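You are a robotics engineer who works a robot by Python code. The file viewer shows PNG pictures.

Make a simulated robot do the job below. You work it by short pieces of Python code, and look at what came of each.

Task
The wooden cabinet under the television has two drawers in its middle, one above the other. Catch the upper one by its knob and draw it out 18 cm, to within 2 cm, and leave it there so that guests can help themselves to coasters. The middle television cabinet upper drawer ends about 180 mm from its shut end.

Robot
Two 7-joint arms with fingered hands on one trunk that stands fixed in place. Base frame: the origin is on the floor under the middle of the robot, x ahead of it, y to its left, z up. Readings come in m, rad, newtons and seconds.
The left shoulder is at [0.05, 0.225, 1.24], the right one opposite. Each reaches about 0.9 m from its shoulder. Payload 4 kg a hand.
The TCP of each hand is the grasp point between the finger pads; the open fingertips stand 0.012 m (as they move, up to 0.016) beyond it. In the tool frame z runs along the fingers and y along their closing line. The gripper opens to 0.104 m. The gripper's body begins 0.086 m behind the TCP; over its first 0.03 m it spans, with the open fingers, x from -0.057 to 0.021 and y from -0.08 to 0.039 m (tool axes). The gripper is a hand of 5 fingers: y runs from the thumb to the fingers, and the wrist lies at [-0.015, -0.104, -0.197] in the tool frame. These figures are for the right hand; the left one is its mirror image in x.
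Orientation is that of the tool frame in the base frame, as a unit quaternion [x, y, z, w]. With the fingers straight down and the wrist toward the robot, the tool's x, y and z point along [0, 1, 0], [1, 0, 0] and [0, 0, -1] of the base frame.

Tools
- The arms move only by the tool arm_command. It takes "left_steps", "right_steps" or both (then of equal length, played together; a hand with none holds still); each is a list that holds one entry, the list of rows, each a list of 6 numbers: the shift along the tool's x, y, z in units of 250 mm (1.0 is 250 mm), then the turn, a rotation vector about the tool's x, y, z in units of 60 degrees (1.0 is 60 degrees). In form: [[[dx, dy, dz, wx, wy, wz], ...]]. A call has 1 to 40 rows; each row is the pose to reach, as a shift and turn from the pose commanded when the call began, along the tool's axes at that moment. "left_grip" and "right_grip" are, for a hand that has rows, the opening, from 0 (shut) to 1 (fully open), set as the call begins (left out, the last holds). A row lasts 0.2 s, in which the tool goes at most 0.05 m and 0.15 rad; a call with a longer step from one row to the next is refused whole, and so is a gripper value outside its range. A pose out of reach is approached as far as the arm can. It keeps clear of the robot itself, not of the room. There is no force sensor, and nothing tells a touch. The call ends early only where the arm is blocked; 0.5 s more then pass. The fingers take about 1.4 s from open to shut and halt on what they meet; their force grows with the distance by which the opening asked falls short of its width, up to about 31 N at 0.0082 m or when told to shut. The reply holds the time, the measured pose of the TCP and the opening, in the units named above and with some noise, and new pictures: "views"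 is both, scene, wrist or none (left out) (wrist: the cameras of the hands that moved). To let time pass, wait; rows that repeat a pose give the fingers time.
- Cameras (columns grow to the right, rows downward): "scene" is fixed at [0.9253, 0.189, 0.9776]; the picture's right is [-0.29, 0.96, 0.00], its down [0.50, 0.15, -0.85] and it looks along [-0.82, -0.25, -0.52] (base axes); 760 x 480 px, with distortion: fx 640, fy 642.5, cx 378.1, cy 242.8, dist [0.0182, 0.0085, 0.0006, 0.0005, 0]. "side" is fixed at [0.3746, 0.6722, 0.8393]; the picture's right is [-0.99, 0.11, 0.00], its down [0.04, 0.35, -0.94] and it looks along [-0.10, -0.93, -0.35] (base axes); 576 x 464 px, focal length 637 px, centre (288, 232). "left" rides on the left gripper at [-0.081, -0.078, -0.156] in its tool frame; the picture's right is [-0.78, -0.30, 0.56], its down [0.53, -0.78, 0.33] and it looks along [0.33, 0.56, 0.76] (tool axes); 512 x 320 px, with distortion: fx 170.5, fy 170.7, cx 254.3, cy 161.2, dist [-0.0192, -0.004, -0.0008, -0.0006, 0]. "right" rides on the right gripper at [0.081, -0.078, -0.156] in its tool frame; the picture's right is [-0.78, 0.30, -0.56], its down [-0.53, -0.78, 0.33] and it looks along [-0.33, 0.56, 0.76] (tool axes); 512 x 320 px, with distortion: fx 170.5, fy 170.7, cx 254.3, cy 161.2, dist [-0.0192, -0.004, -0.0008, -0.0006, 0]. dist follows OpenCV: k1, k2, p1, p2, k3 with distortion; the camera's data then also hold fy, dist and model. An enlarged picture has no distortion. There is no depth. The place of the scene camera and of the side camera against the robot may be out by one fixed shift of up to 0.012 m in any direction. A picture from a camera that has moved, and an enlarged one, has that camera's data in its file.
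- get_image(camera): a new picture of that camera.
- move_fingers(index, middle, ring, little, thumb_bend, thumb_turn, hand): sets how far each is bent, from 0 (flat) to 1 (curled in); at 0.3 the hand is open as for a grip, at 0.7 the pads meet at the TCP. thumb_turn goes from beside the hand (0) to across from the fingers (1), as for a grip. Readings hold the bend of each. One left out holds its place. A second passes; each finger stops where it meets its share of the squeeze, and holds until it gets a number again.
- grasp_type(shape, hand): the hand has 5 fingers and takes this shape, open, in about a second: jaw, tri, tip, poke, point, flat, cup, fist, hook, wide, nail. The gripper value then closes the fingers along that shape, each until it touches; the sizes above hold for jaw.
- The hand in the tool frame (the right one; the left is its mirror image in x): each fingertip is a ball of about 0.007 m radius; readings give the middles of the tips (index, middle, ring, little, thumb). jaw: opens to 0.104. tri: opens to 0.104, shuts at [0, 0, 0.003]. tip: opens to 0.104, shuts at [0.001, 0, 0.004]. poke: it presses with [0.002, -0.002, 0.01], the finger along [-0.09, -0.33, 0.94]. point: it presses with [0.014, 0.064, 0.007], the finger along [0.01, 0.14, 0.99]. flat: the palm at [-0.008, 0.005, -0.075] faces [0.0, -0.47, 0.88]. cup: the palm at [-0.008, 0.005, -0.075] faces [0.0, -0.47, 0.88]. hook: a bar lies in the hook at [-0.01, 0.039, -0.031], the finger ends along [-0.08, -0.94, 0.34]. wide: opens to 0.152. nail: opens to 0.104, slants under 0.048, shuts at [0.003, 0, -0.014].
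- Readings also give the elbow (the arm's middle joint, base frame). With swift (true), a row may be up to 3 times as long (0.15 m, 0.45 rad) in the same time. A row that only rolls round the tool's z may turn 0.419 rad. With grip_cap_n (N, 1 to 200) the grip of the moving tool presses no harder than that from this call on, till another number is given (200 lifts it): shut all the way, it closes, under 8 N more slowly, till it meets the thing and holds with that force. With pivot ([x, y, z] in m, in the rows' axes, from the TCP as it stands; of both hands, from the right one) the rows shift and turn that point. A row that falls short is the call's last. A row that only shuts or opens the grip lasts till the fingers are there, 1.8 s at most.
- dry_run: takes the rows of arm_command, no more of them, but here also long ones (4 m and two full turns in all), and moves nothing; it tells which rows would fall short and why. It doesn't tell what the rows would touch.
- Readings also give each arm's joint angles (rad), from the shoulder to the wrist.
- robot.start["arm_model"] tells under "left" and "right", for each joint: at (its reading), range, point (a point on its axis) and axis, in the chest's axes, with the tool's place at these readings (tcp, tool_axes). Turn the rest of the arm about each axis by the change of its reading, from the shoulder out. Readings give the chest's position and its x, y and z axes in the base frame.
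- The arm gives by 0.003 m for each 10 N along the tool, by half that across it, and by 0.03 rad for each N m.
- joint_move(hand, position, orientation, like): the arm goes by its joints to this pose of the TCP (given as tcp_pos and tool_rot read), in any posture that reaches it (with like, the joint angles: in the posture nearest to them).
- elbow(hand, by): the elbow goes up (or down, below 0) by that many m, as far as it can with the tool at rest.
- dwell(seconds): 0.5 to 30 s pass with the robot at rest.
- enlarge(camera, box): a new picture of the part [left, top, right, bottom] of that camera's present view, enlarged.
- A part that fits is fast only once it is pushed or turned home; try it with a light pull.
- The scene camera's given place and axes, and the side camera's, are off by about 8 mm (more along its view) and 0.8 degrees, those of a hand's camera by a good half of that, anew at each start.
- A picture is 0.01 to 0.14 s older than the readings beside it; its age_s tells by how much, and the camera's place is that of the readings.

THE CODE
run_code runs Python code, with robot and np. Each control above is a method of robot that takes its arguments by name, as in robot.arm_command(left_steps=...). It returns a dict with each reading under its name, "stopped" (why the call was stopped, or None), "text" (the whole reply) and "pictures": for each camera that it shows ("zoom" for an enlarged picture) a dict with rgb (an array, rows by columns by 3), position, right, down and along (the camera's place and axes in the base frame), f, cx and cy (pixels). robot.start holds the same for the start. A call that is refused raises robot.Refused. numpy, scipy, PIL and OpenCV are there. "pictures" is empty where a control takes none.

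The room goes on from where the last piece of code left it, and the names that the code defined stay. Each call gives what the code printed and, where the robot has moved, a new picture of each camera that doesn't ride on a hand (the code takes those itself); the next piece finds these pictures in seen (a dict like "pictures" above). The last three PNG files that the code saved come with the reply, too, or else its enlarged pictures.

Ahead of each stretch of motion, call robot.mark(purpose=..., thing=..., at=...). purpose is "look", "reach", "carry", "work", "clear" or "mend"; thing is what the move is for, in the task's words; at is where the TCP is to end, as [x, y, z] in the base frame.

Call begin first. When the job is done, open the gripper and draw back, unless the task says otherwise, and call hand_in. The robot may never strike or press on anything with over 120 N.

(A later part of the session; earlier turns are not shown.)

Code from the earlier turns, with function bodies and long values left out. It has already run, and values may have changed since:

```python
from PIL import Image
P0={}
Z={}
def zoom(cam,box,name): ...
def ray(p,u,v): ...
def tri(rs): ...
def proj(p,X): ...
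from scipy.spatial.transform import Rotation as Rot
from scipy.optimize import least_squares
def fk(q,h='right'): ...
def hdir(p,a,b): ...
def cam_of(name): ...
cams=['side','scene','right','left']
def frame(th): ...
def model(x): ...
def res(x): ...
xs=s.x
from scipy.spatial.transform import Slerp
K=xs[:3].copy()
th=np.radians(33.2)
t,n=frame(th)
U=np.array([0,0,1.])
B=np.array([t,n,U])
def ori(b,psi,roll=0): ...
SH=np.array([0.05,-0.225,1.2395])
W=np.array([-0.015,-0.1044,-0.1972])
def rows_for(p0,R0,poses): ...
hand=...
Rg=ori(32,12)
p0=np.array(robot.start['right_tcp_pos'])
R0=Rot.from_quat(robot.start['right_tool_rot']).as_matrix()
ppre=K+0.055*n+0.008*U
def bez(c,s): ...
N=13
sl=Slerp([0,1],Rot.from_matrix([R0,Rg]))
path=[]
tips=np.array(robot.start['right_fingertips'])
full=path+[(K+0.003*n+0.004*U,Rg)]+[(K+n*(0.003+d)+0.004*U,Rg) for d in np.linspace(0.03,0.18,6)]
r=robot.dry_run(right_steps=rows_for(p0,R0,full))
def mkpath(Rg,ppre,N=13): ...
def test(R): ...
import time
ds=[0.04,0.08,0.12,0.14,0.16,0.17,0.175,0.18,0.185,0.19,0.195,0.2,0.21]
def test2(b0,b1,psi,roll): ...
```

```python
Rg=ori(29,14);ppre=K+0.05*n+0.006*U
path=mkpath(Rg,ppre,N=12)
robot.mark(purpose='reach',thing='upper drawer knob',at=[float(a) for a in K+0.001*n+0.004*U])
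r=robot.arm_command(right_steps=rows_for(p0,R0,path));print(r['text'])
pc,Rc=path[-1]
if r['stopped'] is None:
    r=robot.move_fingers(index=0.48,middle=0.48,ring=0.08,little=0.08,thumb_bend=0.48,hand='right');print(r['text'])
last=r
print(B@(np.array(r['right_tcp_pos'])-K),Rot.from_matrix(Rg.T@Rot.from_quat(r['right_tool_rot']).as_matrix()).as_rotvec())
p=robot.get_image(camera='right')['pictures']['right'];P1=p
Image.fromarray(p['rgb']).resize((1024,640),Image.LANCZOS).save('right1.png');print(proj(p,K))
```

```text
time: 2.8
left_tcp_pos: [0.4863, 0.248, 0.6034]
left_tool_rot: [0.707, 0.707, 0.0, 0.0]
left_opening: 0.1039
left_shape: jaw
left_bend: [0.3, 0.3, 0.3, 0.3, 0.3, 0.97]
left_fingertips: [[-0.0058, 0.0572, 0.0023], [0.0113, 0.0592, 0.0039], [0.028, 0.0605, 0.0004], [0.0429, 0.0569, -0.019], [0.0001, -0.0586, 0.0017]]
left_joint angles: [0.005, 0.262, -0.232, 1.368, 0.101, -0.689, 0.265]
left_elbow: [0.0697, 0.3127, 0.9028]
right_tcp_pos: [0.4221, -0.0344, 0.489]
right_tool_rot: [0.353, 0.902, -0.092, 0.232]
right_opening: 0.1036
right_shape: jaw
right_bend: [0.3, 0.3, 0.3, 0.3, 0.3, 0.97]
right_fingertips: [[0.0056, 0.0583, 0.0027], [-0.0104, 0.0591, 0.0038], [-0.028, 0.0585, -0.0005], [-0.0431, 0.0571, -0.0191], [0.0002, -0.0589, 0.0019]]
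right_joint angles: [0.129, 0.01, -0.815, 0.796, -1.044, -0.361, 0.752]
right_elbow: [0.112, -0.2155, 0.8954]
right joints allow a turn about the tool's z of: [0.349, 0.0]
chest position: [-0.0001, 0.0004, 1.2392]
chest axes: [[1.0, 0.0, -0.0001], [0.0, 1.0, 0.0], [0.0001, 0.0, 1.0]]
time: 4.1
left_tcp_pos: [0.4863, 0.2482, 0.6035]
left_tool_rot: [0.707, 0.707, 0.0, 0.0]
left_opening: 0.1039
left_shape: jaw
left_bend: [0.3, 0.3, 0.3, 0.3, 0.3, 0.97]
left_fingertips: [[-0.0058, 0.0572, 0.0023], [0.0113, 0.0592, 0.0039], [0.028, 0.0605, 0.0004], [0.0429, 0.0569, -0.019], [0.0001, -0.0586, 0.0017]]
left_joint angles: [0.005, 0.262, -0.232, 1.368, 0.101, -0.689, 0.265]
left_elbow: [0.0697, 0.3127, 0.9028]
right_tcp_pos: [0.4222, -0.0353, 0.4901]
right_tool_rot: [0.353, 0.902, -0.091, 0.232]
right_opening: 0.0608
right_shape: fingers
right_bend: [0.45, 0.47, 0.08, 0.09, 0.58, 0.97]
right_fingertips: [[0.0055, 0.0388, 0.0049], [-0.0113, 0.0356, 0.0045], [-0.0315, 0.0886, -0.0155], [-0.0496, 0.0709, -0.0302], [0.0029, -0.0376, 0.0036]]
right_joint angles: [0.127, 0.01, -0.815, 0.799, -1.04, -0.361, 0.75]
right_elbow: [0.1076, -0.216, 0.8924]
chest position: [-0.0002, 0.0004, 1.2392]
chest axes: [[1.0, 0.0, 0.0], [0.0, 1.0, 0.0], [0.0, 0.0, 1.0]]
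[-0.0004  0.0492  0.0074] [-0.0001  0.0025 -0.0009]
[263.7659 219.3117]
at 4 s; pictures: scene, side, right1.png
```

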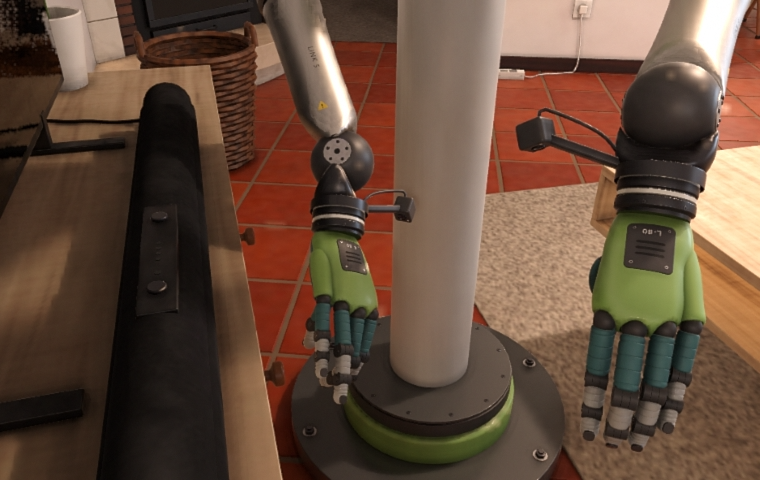

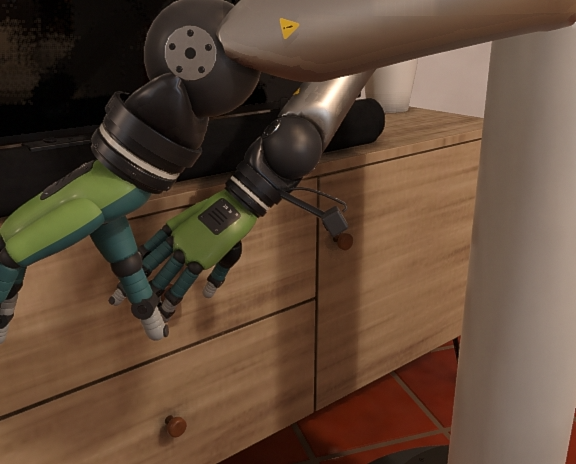

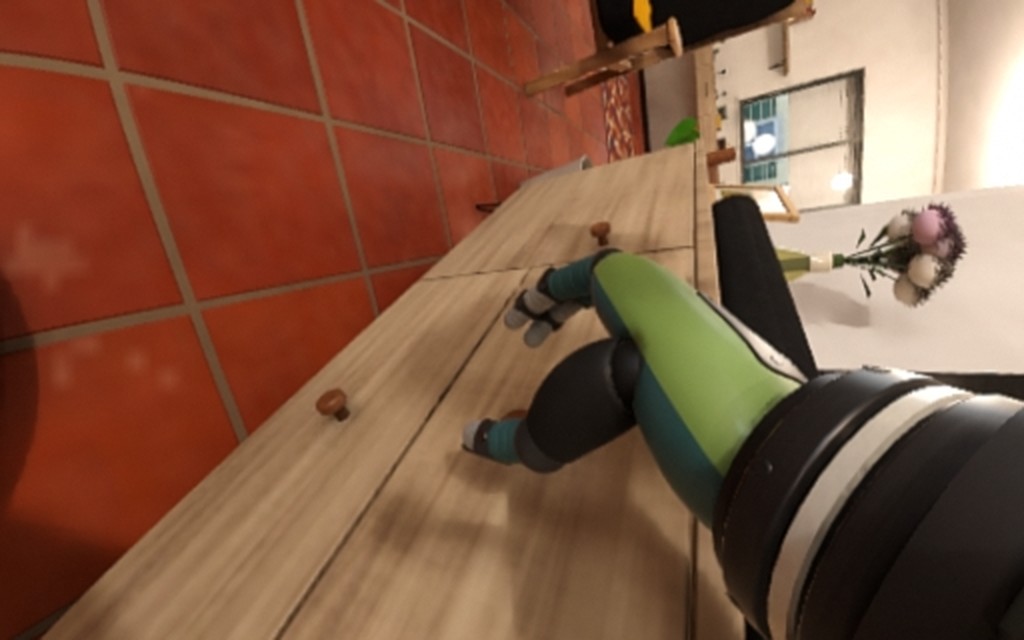

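```python
pm=np.array(last['right_tcp_pos']);Rm=Rot.from_quat(last['right_tool_rot']).as_matrix();T1=[pm+Rm@np.array(a) for a in last['right_fingertips']]
from PIL import ImageDraw
def corr(p,cam):
    i=cams.index(cam);c=xs[14+6*i:20+6*i];Q=Rot.from_rotvec(c[3:]);q=dict(p);q['position']=p['position']+c[:3]
    for k in('right','down','along'):q[k]=Q.apply(p[k])
    return q
for cam,box,nm in [('scene',[255,320,385,420],'c5'),('side',[100,240,240,330],'s5'),('right',[150,100,320,250],'r5')]:
    p=zoom(cam,box,nm);q=corr(p,cam) if cam!='right' else p
    print([proj(q,X).round(0) for X in T1+[K]])
```

```text
c5 (479, 760, 3) {'position': array([0.9253, 0.189 , 0.9776]), 'right': array([-0.2888,  0.9574,  0.    ]), 'down': array([ 0.4988,  0.1504, -0.8536]), 'along': array([-0.8172, -0.2465, -0.521 ]), 'f': 3086.4, 'cx': 659.9, 'cy': -370.4, 'age_s': 0.082}
[array([468., 318.]), array([402., 303.]), array([473., 379.]), array([393., 261.]), array([323., 115.]), array([175., 257.])]
s5 (464, 576, 3) {'position': array([0.3746, 0.6722, 0.8393]), 'right': array([-0.9937,  0.1121,  0.    ]), 'down': array([ 0.0393,  0.3483, -0.9365]), 'along': array([-0.1049, -0.9307, -0.3505]), 'f': 2622.5, 'cx': 773.5, 'cy': 13.9, 'age_s': 0.034}
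[array([265., 371.]), array([236., 326.]), array([ 61., 300.]), array([ 84., 197.]), array([446., 268.]), array([273., 266.])]
r5 (320, 512, 3) {'position': array([0.2616, 0.0073, 0.5848]), 'right': array([ 0.5047, -0.0625,  0.8611]), 'down': array([-0.0669, -0.9972, -0.0331]), 'along': array([ 0.8607, -0.0409, -0.5074]), 'f': 359.6, 'cx': 297.4, 'cy': 129.9, 'age_s': 0.033}
[array([309., 136.]), array([329., 155.]), array([391.,  96.]), array([425., 124.]), array([269., 266.]), array([317., 253.])]
at 4 s; pictures: c5.png, s5.png, r5.png
```

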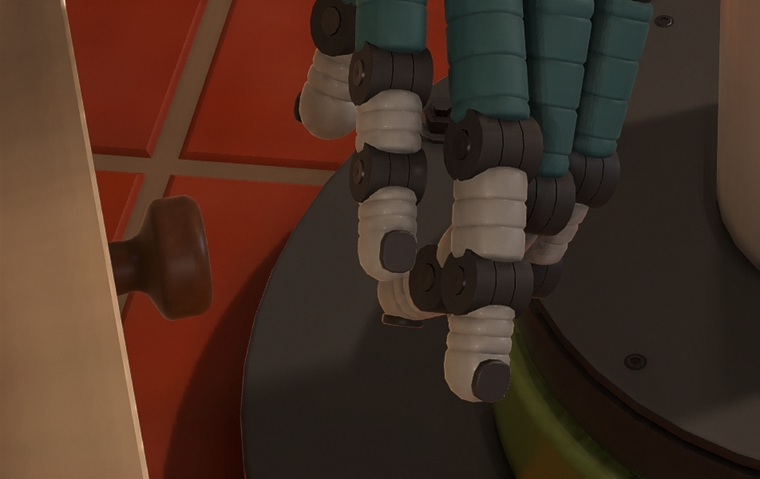

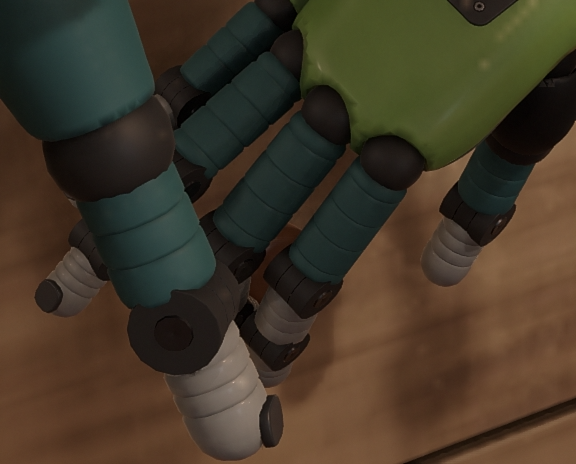

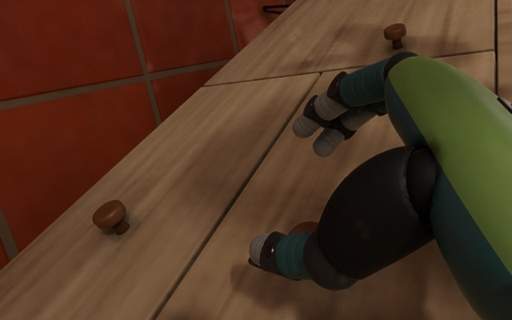

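```python
K2=K-0.0018*U
Rg=ori(30,17);Re=ori(26,17)
pg=K2+0.001*n+0.001*U-0.0005*t
sl=Slerp([0,1],Rot.from_matrix([Rc,Rg]))
path=[(pc+(pg-pc)*s_+U*0*s_,sl(min(1,s_*1.5)).as_matrix()) for s_ in (0.22,0.5,0.76,0.92,1.0)]
pull=[(pg+n*d,ori(30-4*min(1,d/0.16),17)) for d in (0.04,0.08,0.12,0.15,0.17,0.18,0.185,0.19)]
tx=robot.dry_run(right_steps=rows_for(pc,Rc,path+pull))['text'];print(tx)
if 'every row' in tx:
    robot.mark(purpose='reach',thing='upper drawer knob',at=[float(a) for a in pg])
    r=robot.arm_command(right_steps=rows_for(pc,Rc,path));last=r;pc,Rc=path[-1]
    print(r['stopped'],B@(np.array(r['right_tcp_pos'])-K2),Rot.from_matrix(Rg.T@Rot.from_quat(r['right_tool_rot']).as_matrix()).as_rotvec(),r['right_fingertips'],r['right_joint angles'])
    zoom('scene',[235,300,365,420],'c6');zoom('side',[100,240,240,330],'s6');zoom('right',[200,130,300,240],'r6')
```

```text
right hand would fall short: row 12, 13 (row 12: the arm would meet the robot's body; short by 0.004 m and 0.0 rad; no clear posture reaches the last pose from here)
right fingertips at the last pose, as now bent (base frame): [[0.366, 0.115, 0.475], [0.376, 0.104, 0.484], [0.417, 0.138, 0.509], [0.414, 0.118, 0.531], [0.319, 0.056, 0.478]]
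at 4 s; pictures: scene, side
```

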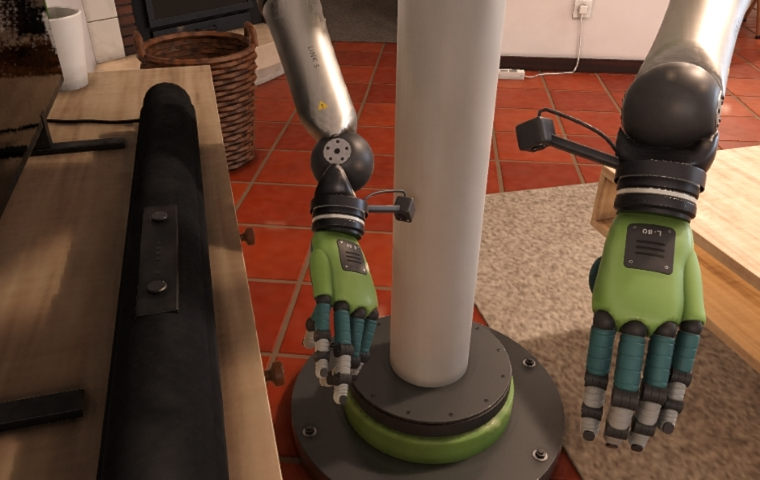

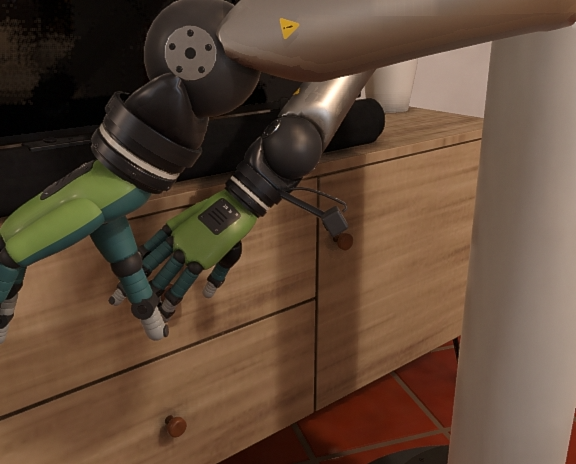

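```python
b0,b1,psi,roll=29.5,24.5,17,-2
Rg=ori(b0,psi,roll)
sl=Slerp([0,1],Rot.from_matrix([Rc,Rg]))
path=[(pc+(pg-pc)*s_,sl(min(1,s_*1.5)).as_matrix()) for s_ in (0.22,0.5,0.76,0.92,1.0)]
pull=[(pg+n*d,ori(b0+(b1-b0)*min(1,d/0.16),psi,roll)) for d in (0.04,0.08,0.12,0.15,0.17,0.18,0.185,0.188)]
tx=robot.dry_run(right_steps=rows_for(pc,Rc,path+pull))['text'];print(tx)
if 'every row' in tx:
    robot.mark(purpose='reach',thing='upper drawer knob',at=[float(a) for a in pg])
    r=robot.arm_command(right_steps=rows_for(pc,Rc,path));last=r;pc,Rc=path[-1]
    print(r['stopped'],B@(np.array(r['right_tcp_pos'])-K2),Rot.from_matrix(Rg.T@Rot.from_quat(r['right_tool_rot']).as_matrix()).as_rotvec(),r['right_fingertips'],r['right_joint angles'])
    zoom('scene',[235,300,365,420],'c6');zoom('side',[100,240,240,330],'s6');zoom('right',[200,130,300,240],'r6')
```

```text
every row is in reach
right fingertips at the last pose, as now bent (base frame): [[0.368, 0.114, 0.477], [0.377, 0.102, 0.485], [0.418, 0.136, 0.512], [0.414, 0.114, 0.533], [0.32, 0.055, 0.477]]
None [-0.0021  0.0018  0.0019] [0.0074 0.0009 0.0029] [[0.0067, 0.0352, 0.0039], [-0.0113, 0.0356, 0.0045], [-0.0315, 0.0886, -0.0155], [-0.0514, 0.0725, -0.0314], [0.0031, -0.0376, 0.0031]] [0.173, 0.068, -0.796, 0.733, -1.281, -0.237, 0.993]
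c6 (479, 760, 3) {'position': array([0.9253, 0.189 , 0.9776]), 'right': array([-0.2888,  0.9574,  0.    ]), 'down': array([ 0.4988,  0.1504, -0.8536]), 'along': array([-0.8172, -0.2465, -0.521 ]), 'f': 2570.2, 'cx': 693.3, 'cy': -228.7, 'age_s': 0.098}
s6 (464, 576, 3) {'position': array([0.3746, 0.6722, 0.8393]), 'right': array([-0.9937,  0.1121,  0.    ]), 'down': array([ 0.0393,  0.3483, -0.9365]), 'along': array([-0.1049, -0.9307, -0.3505]), 'f': 2622.5, 'cx': 773.5, 'cy': 13.9, 'age_s': 0.05}
r6 (320, 512, 3) {'position': array([ 0.2823, -0.0421,  0.5737]), 'right': array([ 0.4744, -0.0463,  0.8791]), 'down': array([-0.017 , -0.9989, -0.0434]), 'along': array([ 0.8802,  0.0057, -0.4747]), 'f': 493.8, 'cx': 268.4, 'cy': 90.2, 'age_s': 0.049}
at 5 s; pictures: scene, side, c6.png, s6.png, r6.png
```

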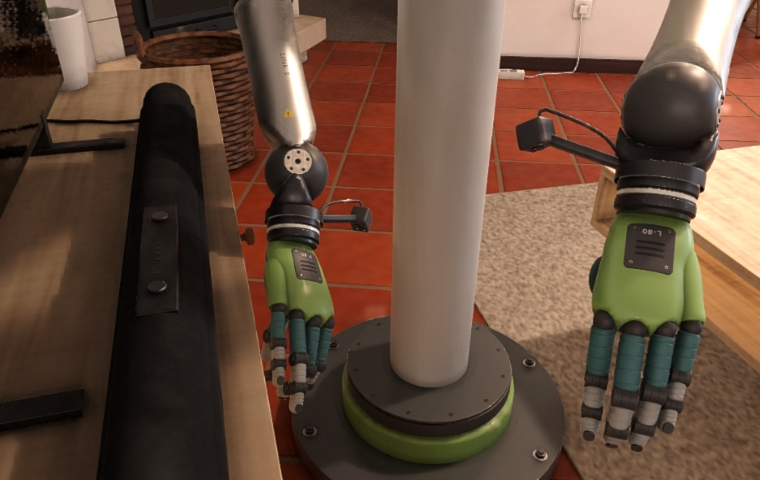

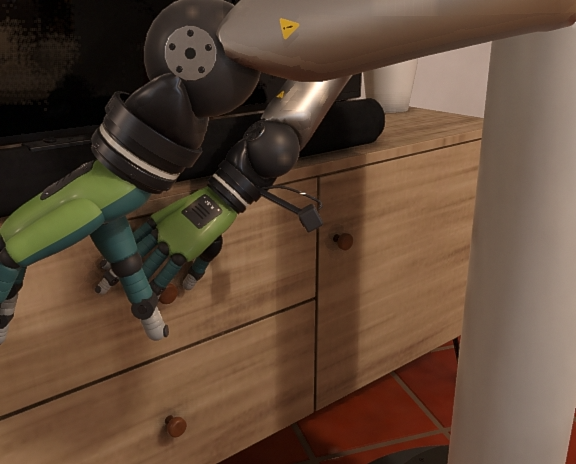

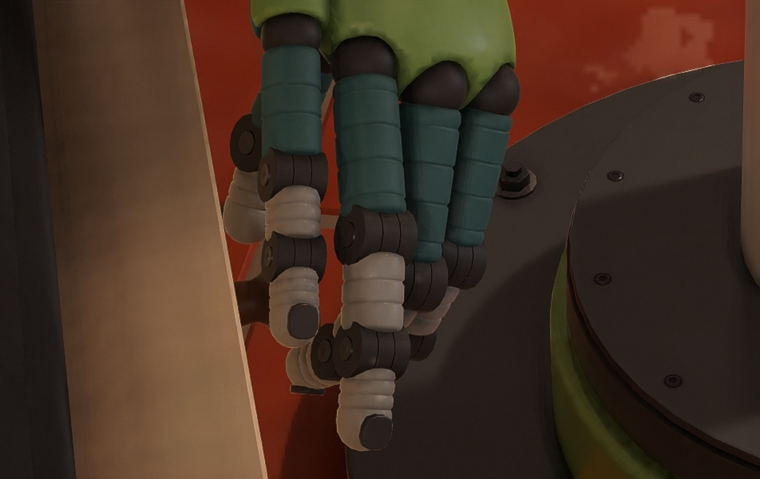

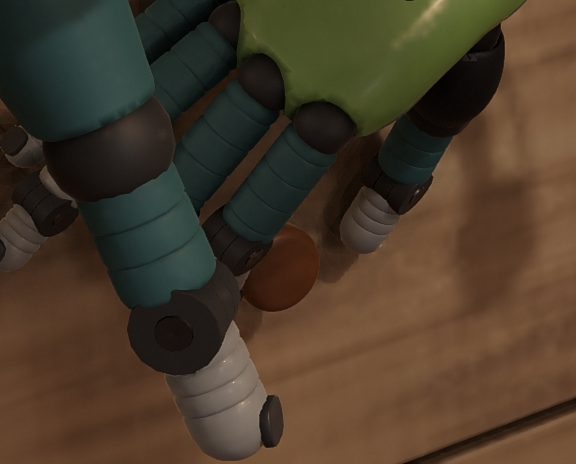

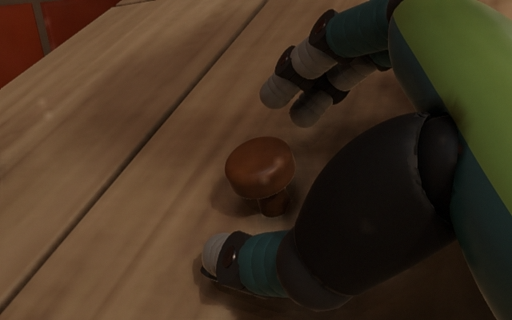

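```python
pm=np.array(last['right_tcp_pos']);Rm=Rot.from_quat(last['right_tool_rot']).as_matrix();T1=[pm+Rm@np.array(a) for a in last['right_fingertips']]
print('r6',[proj(Z['r6'],X).round(0) for X in T1+[K2,K2-0.0215*n]])
print('s6',[proj(corr(Z['s6'],'side'),X).round(0) for X in T1+[K]])
print('c6',[proj(corr(Z['c6'],'scene'),X).round(0) for X in T1+[K]])
for X in T1:print(B@(X-K2))
```

```text
r6 [array([275., 103.]), array([306., 124.]), array([392.,  44.]), array([443.,  81.]), array([223., 277.]), array([267., 181.]), array([282., 220.])]
s6 [array([209., 328.]), array([168., 290.]), array([  5., 259.]), array([ 21., 157.]), array([367., 239.]), array([273., 266.])]
c6 [array([364., 376.]), array([308., 375.]), array([362., 433.]), array([291., 334.]), array([246., 222.]), array([290., 294.])]
[ 0.0307  0.0156 -0.0038]
[0.0354 0.0004 0.0047]
[0.0876 0.0082 0.0336]
[ 0.0742 -0.0055  0.0569]
[-0.0383 -0.0079 -0.0034]
at 5 s; pictures: none, as the robot has not moved
```

```python
r=robot.move_fingers(index=0.7,middle=0.7,thumb_bend=0.7,hand='right');last=r
def show(r):
    pm=np.array(r['right_tcp_pos']);Rm=Rot.from_quat(r['right_tool_rot']).as_matrix()
    print(r['stopped'],'tcp',B@(pm-K2),'rot err',Rot.from_matrix(Rc.T@Rm).as_rotvec(),'open',r['right_opening'],r['right_bend'])
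    for a in r['right_fingertips']:print(a,B@(pm+Rm@np.array(a)-K2))
show(r)
zoom('scene',[235,300,365,420],'c7');zoom('side',[100,240,240,330],'s7');zoom('right',[215,150,285,220],'r7')
```

```text
None tcp [-0.0042  0.001  -0.0002] rot err [ 0.002   0.0006 -0.0002] open 0.0158 [0.57, 0.62, 0.08, 0.06, 0.73, 0.98]
[0.0081, 0.0182, 0.0068] [ 0.0125  0.0098 -0.0095]
[-0.0124, 0.0148, 0.0065] [ 0.0141 -0.0081  0.0009]
[-0.0315, 0.0886, -0.0155] [0.0854 0.0079 0.0318]
[-0.0514, 0.0725, -0.0314] [ 0.0719 -0.0059  0.055 ]
[0.0069, -0.0131, 0.0042] [-0.0176  0.0009 -0.0077]
c7 (479, 760, 3) {'position': array([0.9253, 0.189 , 0.9776]), 'right': array([-0.2888,  0.9574,  0.    ]), 'down': array([ 0.4988,  0.1504, -0.8536]), 'along': array([-0.8172, -0.2465, -0.521 ]), 'f': 2570.2, 'cx': 693.3, 'cy': -228.7, 'age_s': 0.081}
s7 (464, 576, 3) {'position': array([0.3746, 0.6722, 0.8393]), 'right': array([-0.9937,  0.1121,  0.    ]), 'down': array([ 0.0393,  0.3483, -0.9365]), 'along': array([-0.1049, -0.9307, -0.3505]), 'f': 2622.5, 'cx': 773.5, 'cy': 13.9, 'age_s': 0.033}
r7 (320, 512, 3) {'position': array([ 0.2805, -0.0457,  0.5706]), 'right': array([ 0.4718, -0.0431,  0.8806]), 'down': array([-0.011, -0.999, -0.043]), 'along': array([ 0.8817,  0.0106, -0.4718]), 'f': 776.6, 'cx': 275.3, 'cy': 51.1, 'age_s': 0.032}
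at 7 s; pictures: scene, side, c7.png, s7.png, r7.png
```

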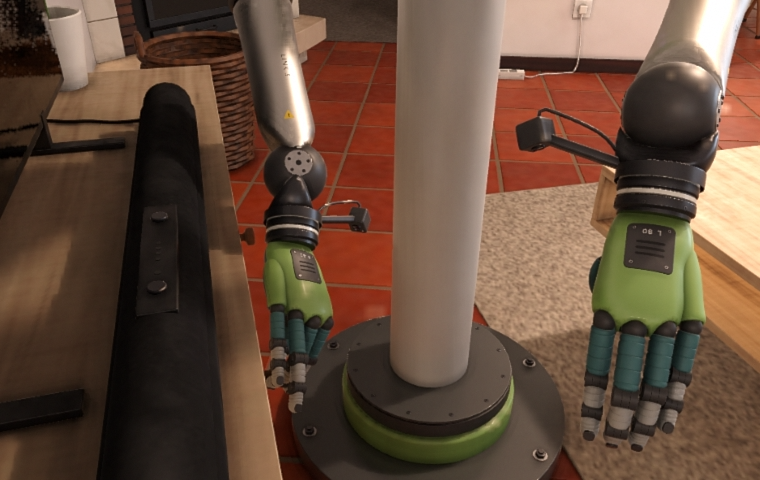

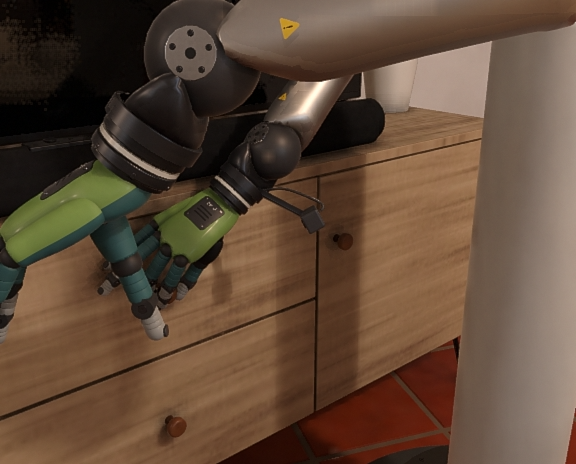

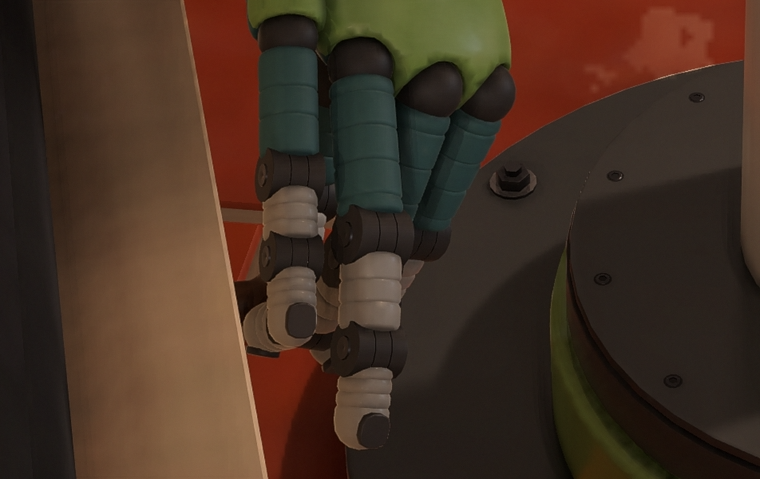

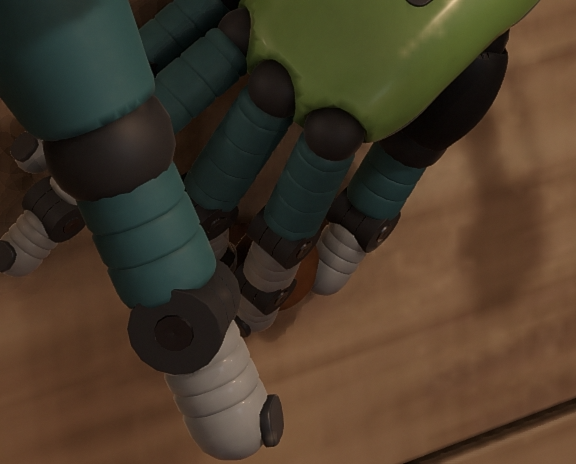

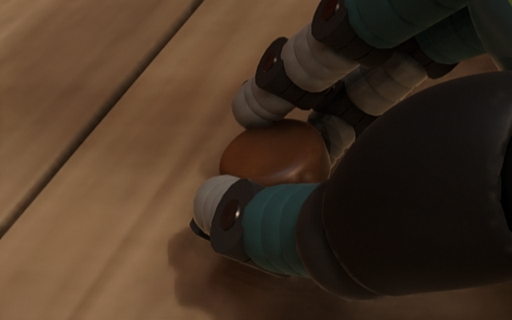

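```python
D=0.182;N=14
pull=[]
for i in range(1,N+1):
    u=i/N;d=D*(0.15*u+0.85*(3*u*u-2*u**3))
    pull.append((pg+n*d,ori(b0+(b1-b0)*np.clip((d-0.02)/0.15,0,1),psi,roll)))
rows=rows_for(pc,Rc,pull)
tx=robot.dry_run(right_steps=rows)['text'];print(tx)
if 'every row' in tx:
    robot.mark(purpose='work',thing='middle television cabinet upper drawer',at=[float(a) for a in pull[-1][0]])
    r=robot.arm_command(right_steps=rows);last=r;pc,Rc=pull[-1];show(r);print(r['right_joint angles'])
    zoom('right',[215,150,285,220],'r8')
    p=robot.get_image(camera='left')['pictures']['left'];P2=p;Image.fromarray(p['rgb']).resize((1024,640),Image.LANCZOS).save('left2.png')
```

```text
every row is in reach
right fingertips at the last pose, as now bent (base frame): [[0.357, 0.094, 0.473], [0.369, 0.079, 0.482], [0.421, 0.131, 0.512], [0.419, 0.11, 0.535], [0.337, 0.07, 0.475]]
None tcp [-0.0048  0.1809 -0.0007] rot err [ 0.0087 -0.0032  0.0103] open 0.0132 [0.61, 0.61, 0.08, 0.06, 0.7, 1.0]
[0.0068, 0.0138, 0.006] [ 0.0076  0.1883 -0.0086]
[-0.0133, 0.0154, 0.0087] [ 0.0144  0.1701 -0.0024]
[-0.0315, 0.0886, -0.0155] [0.0855 0.1845 0.0294]
[-0.0514, 0.0725, -0.0314] [0.0726 0.169  0.0518]
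[0.0035, -0.0139, 0.0054] [-0.0182  0.1779 -0.0074]
[0.185, -0.101, -1.267, 0.66, -1.038, -0.546, 1.138]
r8 (320, 512, 3) {'position': array([0.1873, 0.1007, 0.5835]), 'right': array([ 0.5296, -0.0939,  0.843 ]), 'down': array([-0.0268, -0.9952, -0.094 ]), 'along': array([ 0.8478,  0.0272, -0.5296]), 'f': 776.6, 'cx': 275.3, 'cy': 51.1, 'age_s': 0.031}
at 10 s; pictures: scene, side, r8.png, left2.png
```

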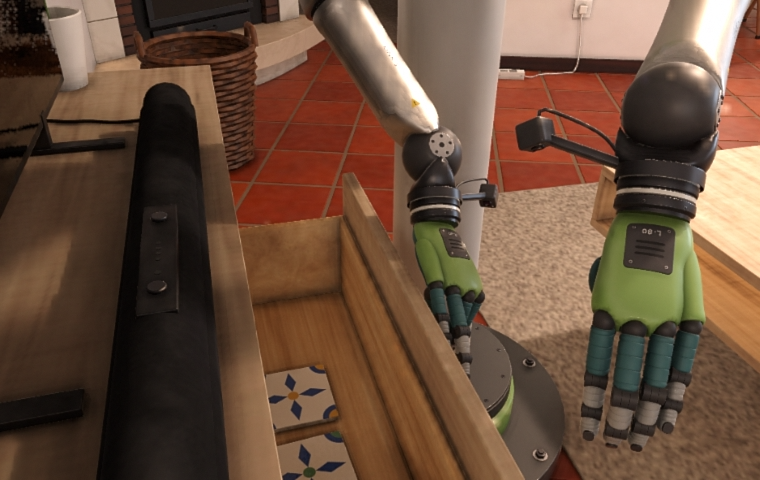

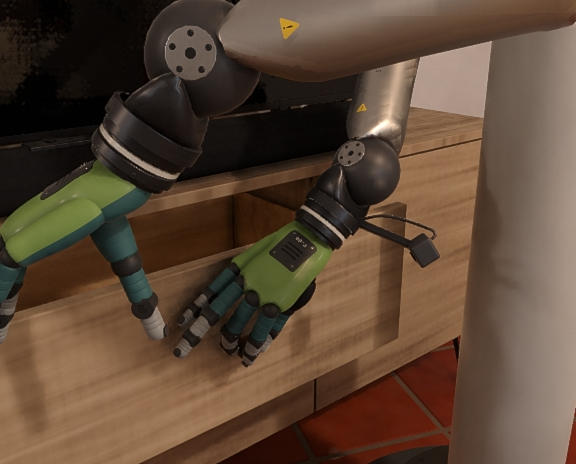

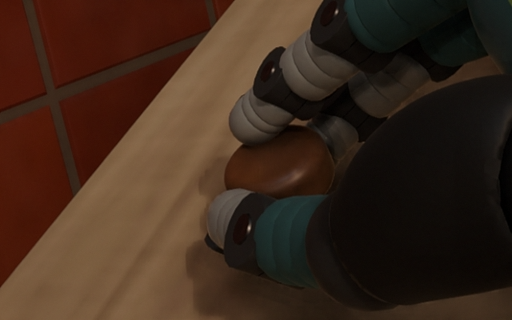

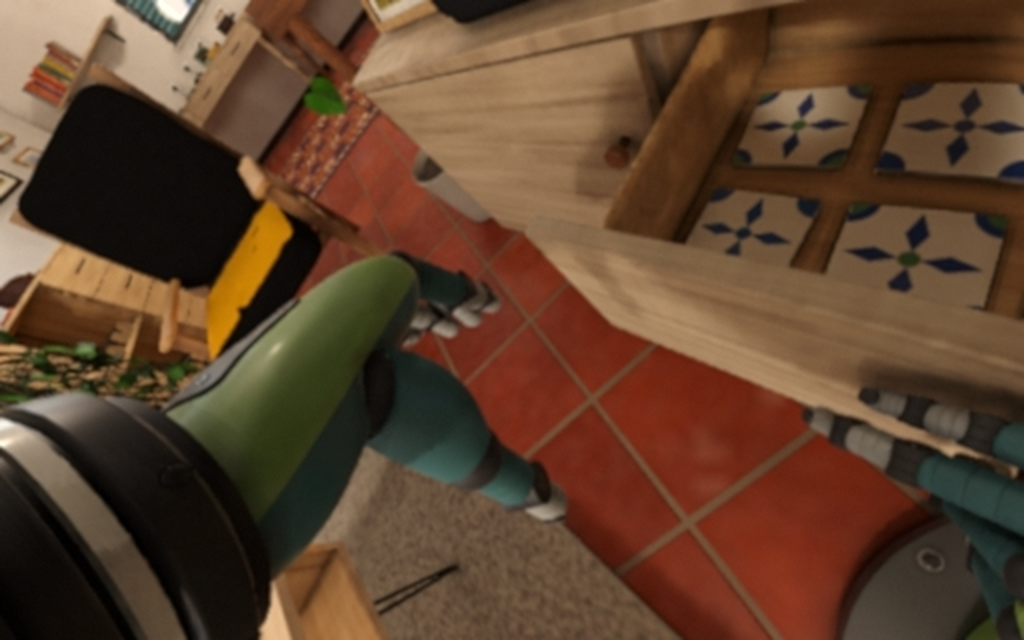

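```python
m,tt,nn=model(xs)
def travel(p,cam,key,u,v):
    q=corr(p,cam);f=lambda d:proj(q,m[key]+nn*d[0])-[u,v]
    s=least_squares(f,[0.18]);return round(s.x[0],4),s.fun.round(1)
print(travel(seen['scene'],'scene','TR',354,173),travel(seen['side'],'side','TR',405,204),travel(seen['side'],'side','MR',398,338),travel(P2,'left','TL',262,116),travel(P2,'left','ML',308.5,163))
zoom('scene',[320,150,400,210],'c9');zoom('side',[370,180,440,240],'s9');zoom('scene',[390,200,520,420],'c10')
```

```text
(np.float64(0.1752), array([-0.2, -1.8])) (np.float64(0.1717), array([ 0.5, -1.8])) (np.float64(0.1726), array([-0.5,  1.1])) (np.float64(0.1734), array([0., 0.])) (np.float64(0.1729), array([-1.9, -1. ]))
c9 (479, 760, 3) {'position': array([0.9253, 0.189 , 0.9776]), 'right': array([-0.2888,  0.9574,  0.    ]), 'down': array([ 0.4988,  0.1504, -0.8536]), 'along': array([-0.8172, -0.2465, -0.521 ]), 'f': 5130.0, 'cx': 524.9, 'cy': 741.1, 'age_s': 0.08}
s9 (464, 576, 3) {'position': array([0.3746, 0.6722, 0.8393]), 'right': array([-0.9937,  0.1121,  0.    ]), 'down': array([ 0.0393,  0.3483, -0.9365]), 'along': array([-0.1049, -0.9307, -0.3505]), 'f': 4929.3, 'cx': -616.8, 'cy': 402.1, 'age_s': 0.032}
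c10 (479, 760, 3) {'position': array([0.9253, 0.189 , 0.9776]), 'right': array([-0.2888,  0.9574,  0.    ]), 'down': array([ 0.4988,  0.1504, -0.8536]), 'along': array([-0.8172, -0.2465, -0.521 ]), 'f': 1401.4, 'cx': 211.8, 'cy': 93.2, 'age_s': 0.08}
at 10 s; pictures: c9.png, s9.png, c10.png
```

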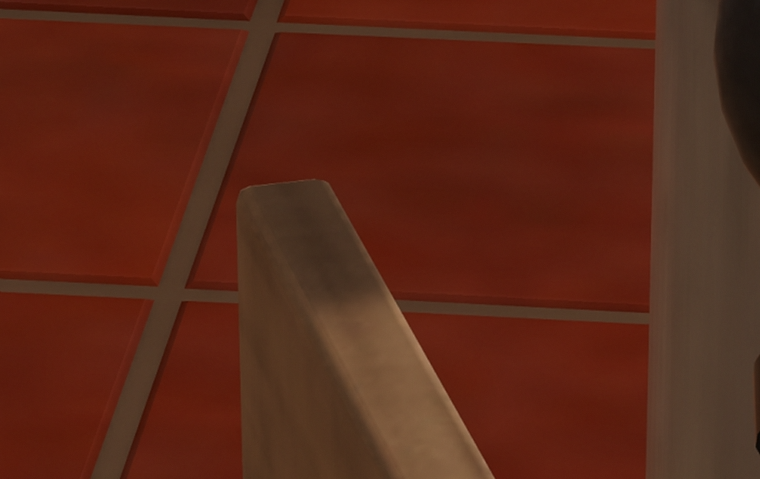

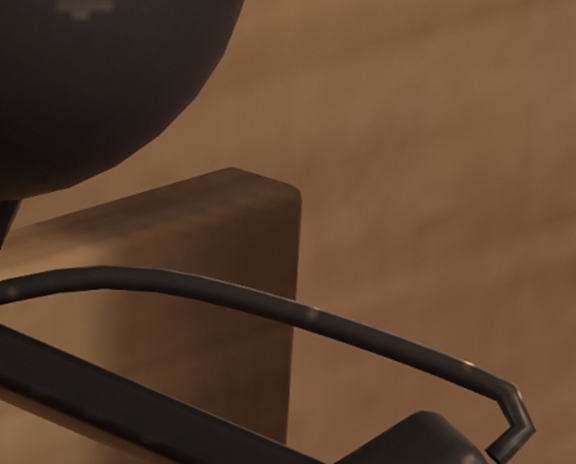

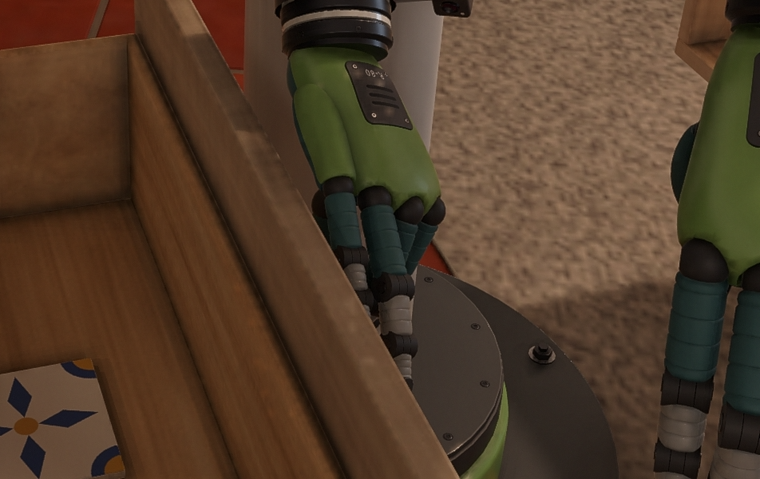

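```python
up1=[(pc+a*n+b*U+c*t,Rc) for a,b,c in [(0.002,0.008,0.001),(0.008,0.026,0.002),(0.016,0.048,0.002),(0.023,0.066,0.0)]]
pA=up1[-1][0];pE=pc+0.03*n+0.2*U-0.05*t;RE=ori(14,-4)
sl=Slerp([0,1],Rot.from_matrix([Rc,RE]))
up2=[(bez([pA,pA+0.015*n+0.06*U,pE],s_),sl(s_**1.5).as_matrix()) for s_ in (0.12,0.3,0.5,0.68,0.83,0.94,1.0)]
tx=robot.dry_run(right_steps=rows_for(pc,Rc,up1+up2))['text'];print(tx)
for p,R in up2:
    X=np.array([B@(p+R@a-K2) for a in tips]);print((X[:,1]-0.007-(0.177-0.0215)).min().round(3),(X[:,2].min()-0.007-0.103).round(3),'cam-trunk',np.linalg.norm((p+R@[0.081,-0.078,-0.156])[:2]).round(3),'left cam',min(np.linalg.norm(p+R@np.array(a)-P0['left']['position']) for a in list(tips)+[(0,0.04,-0.08),(0,0,-0.11)]).round(3))
if 'every row' in tx:
    robot.mark(purpose='clear',thing='upper drawer knob',at=[float(a) for a in pE])
    r=robot.move_fingers(index=0.47,middle=0.47,thumb_bend=0.49,hand='right');last=r;show(r)
    zoom('right',[200,130,300,240],'r9')
```

```text
every row is in reach
right fingertips at the last pose, as now bent (base frame): [[0.3, 0.086, 0.675], [0.311, 0.07, 0.678], [0.38, 0.095, 0.705], [0.373, 0.073, 0.725], [0.277, 0.069, 0.677]]
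0.03 -0.032 cam-trunk 0.217 left cam 0.144
0.032 -0.009 cam-trunk 0.219 left cam 0.126
0.029 0.017 cam-trunk 0.22 left cam 0.109
0.024 0.042 cam-trunk 0.22 left cam 0.1
0.018 0.063 cam-trunk 0.219 left cam 0.1
0.013 0.078 cam-trunk 0.217 left cam 0.104
0.009 0.087 cam-trunk 0.216 left cam 0.109
None tcp [-0.0002  0.1844  0.0021] rot err [ 0.0016 -0.0036 -0.0011] open 0.0708 [0.47, 0.47, 0.08, 0.06, 0.38, 1.0]
[0.0065, 0.0346, 0.0062] [ 0.0322  0.1977 -0.0051]
[-0.0123, 0.0342, 0.0056] [0.0365 0.1815 0.0034]
[-0.0315, 0.0886, -0.0155] [0.0901 0.1892 0.0324]
[-0.0514, 0.0725, -0.0314] [0.0773 0.1736 0.0548]
[-0.0086, -0.0488, 0.0003] [-0.0446  0.1625  0.004 ]
r9 (320, 512, 3) {'position': array([0.1898, 0.1043, 0.5864]), 'right': array([ 0.5295, -0.0895,  0.8436]), 'down': array([-0.0153, -0.9953, -0.096 ]), 'along': array([ 0.8482,  0.0379, -0.5283]), 'f': 493.8, 'cx': 268.4, 'cy': 90.2, 'age_s': 0.047}
at 11 s; pictures: scene, side, r9.png
```

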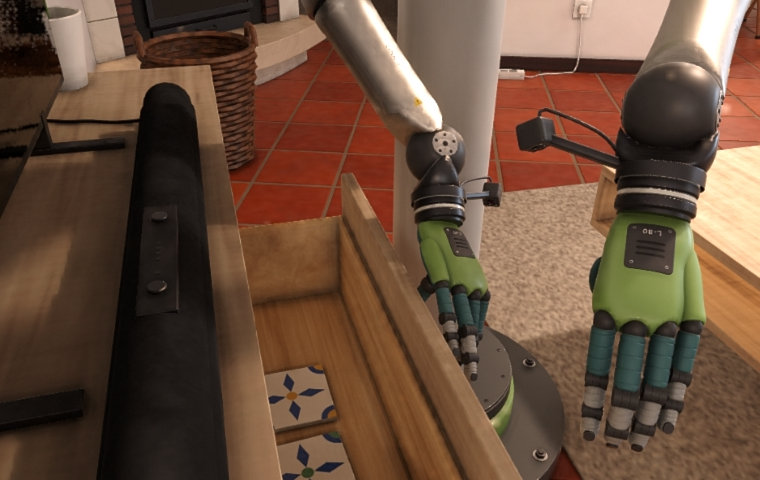

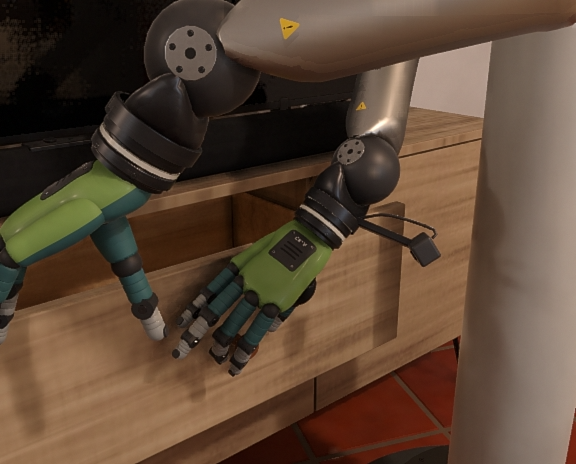

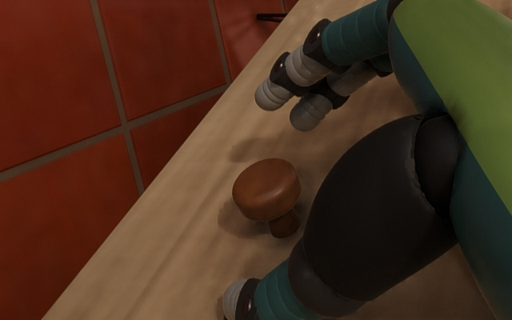

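```python
up1=[(pc+a*n+b*U+c*t,Rc) for a,b,c in [(0.004,0.006,0.0),(0.011,0.024,0.001),(0.019,0.046,0.001),(0.024,0.066,0.0)]]
tx=robot.dry_run(right_steps=rows_for(pc,Rc,up1+up2))['text'];print(tx)
if 'every row' in tx:
    robot.mark(purpose='clear',thing='upper drawer knob',at=[float(a) for a in pE])
    r=robot.arm_command(right_steps=rows_for(pc,Rc,up1));pc,Rc=up1[-1];print(r['stopped'],B@(np.array(r['right_tcp_pos'])-K2))
    if r['stopped'] is None and np.linalg.norm(np.array(r['right_tcp_pos'])-pc)<0.005:
        r=robot.arm_command(right_steps=rows_for(pc,Rc,up2),right_grip=1.0);pc,Rc=up2[-1]
    last=r;show(r)
    zoom('scene',[320,150,400,210],'c11');zoom('side',[200,300,290,390],'s11');zoom('side',[370,180,440,240],'s12')
```

```text
every row is in reach
right fingertips at the last pose, as now bent (base frame): [[0.318, 0.097, 0.675], [0.327, 0.08, 0.68], [0.38, 0.095, 0.705], [0.373, 0.073, 0.725], [0.251, 0.043, 0.684]]
None [-0.0028  0.2072  0.0676]
None tcp [-0.0495  0.2147  0.2008] rot err [-0.0007  0.0007  0.0025] open 0.1028 [0.31, 0.3, 0.3, 0.32, 0.33, 0.97]
[0.0058, 0.0572, 0.0026] [0.0079 0.2156 0.197 ]
[-0.0107, 0.0582, 0.0039] [0.0077 0.1992 0.1997]
[-0.0285, 0.0587, -0.0001] [0.007  0.1829 0.2079]
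[-0.0426, 0.0559, -0.0183] [0.0035 0.1738 0.229 ]
[-0.0006, -0.0598, 0.0033] [-0.1093  0.2176  0.1977]
c11 (479, 760, 3) {'position': array([0.9253, 0.189 , 0.9776]), 'right': array([-0.2888,  0.9574,  0.    ]), 'down': array([ 0.4988,  0.1504, -0.8536]), 'along': array([-0.8172, -0.2465, -0.521 ]), 'f': 5130.0, 'cx': 524.9, 'cy': 741.1, 'age_s': 0.046}
s11 (464, 576, 3) {'position': array([0.3746, 0.6722, 0.8393]), 'right': array([-0.9937,  0.1121,  0.    ]), 'down': array([ 0.0393,  0.3483, -0.9365]), 'along': array([-0.1049, -0.9307, -0.3505]), 'f': 3286.2, 'cx': 509.7, 'cy': -350.6, 'age_s': 0.064}
s12 (464, 576, 3) {'position': array([0.3746, 0.6722, 0.8393]), 'right': array([-0.9937,  0.1121,  0.    ]), 'down': array([ 0.0393,  0.3483, -0.9365]), 'along': array([-0.1049, -0.9307, -0.3505]), 'f': 4929.3, 'cx': -616.8, 'cy': 402.1, 'age_s': 0.064}
at 14 s; pictures: scene, side, c11.png, s11.png, s12.png
```

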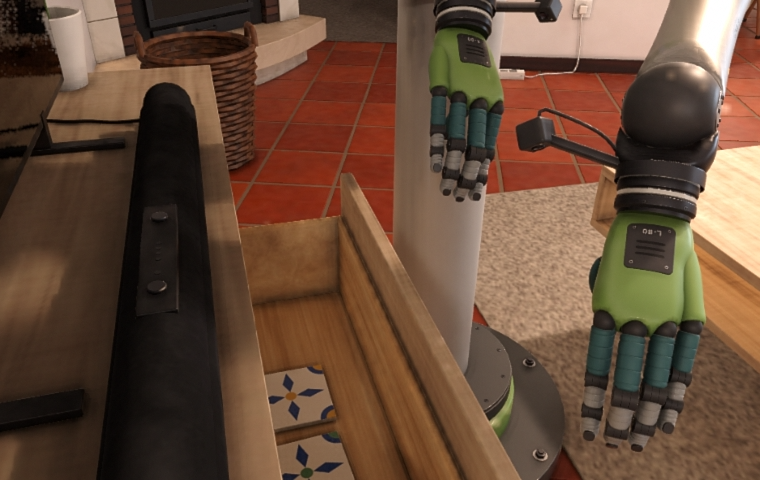

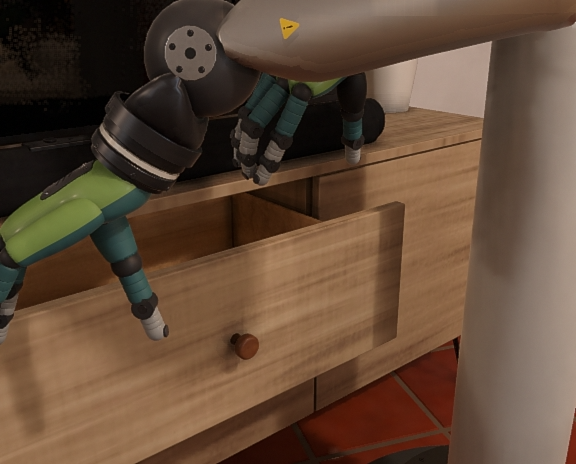

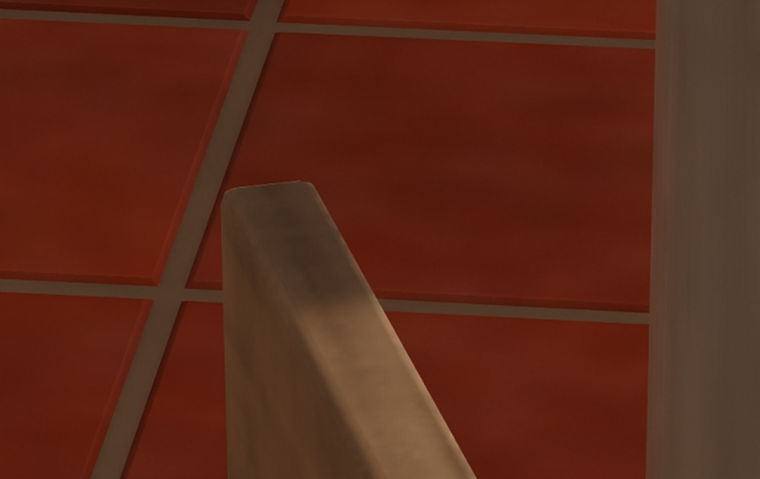

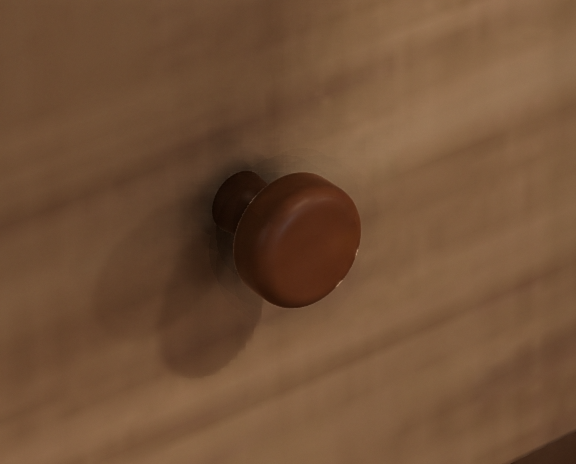

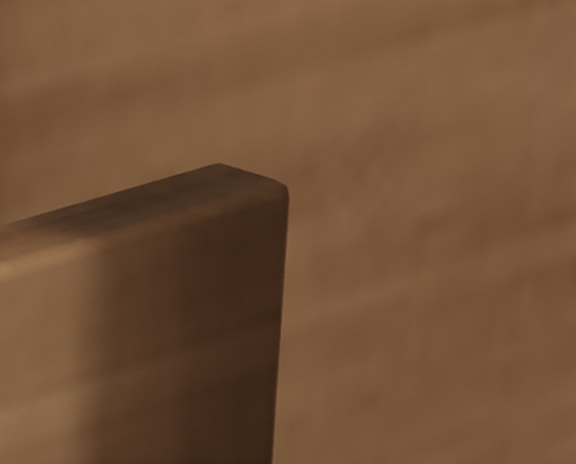

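```python
print('knob side',travel(Z['s11'],'side','K',297,240),'corner scene',travel(Z['c11'],'scene','TR',314,181),'corner side',travel(Z['s12'],'side','TR',289,188))
def atn(p,u,v,z):
    o,d=ray(p,u,v);return B@(o+d*(z-o[2])/d[2]-K2)
print('hand cam',atn(Z['r9'],267,190,K2[2])-atn(Z['r6'],260,168,K2[2]))
```

```text
knob side (np.float64(0.1736), array([-0.4,  0.6])) corner scene (np.float64(0.172), array([-1. , -9.6])) corner side (np.float64(0.172), array([  4.8, -16.1]))
hand cam [0.0005 0.171  0.    ]
at 14 s; pictures: none, as the robot has not moved
```

Request:
hand_in()

```text
Handed in.
```

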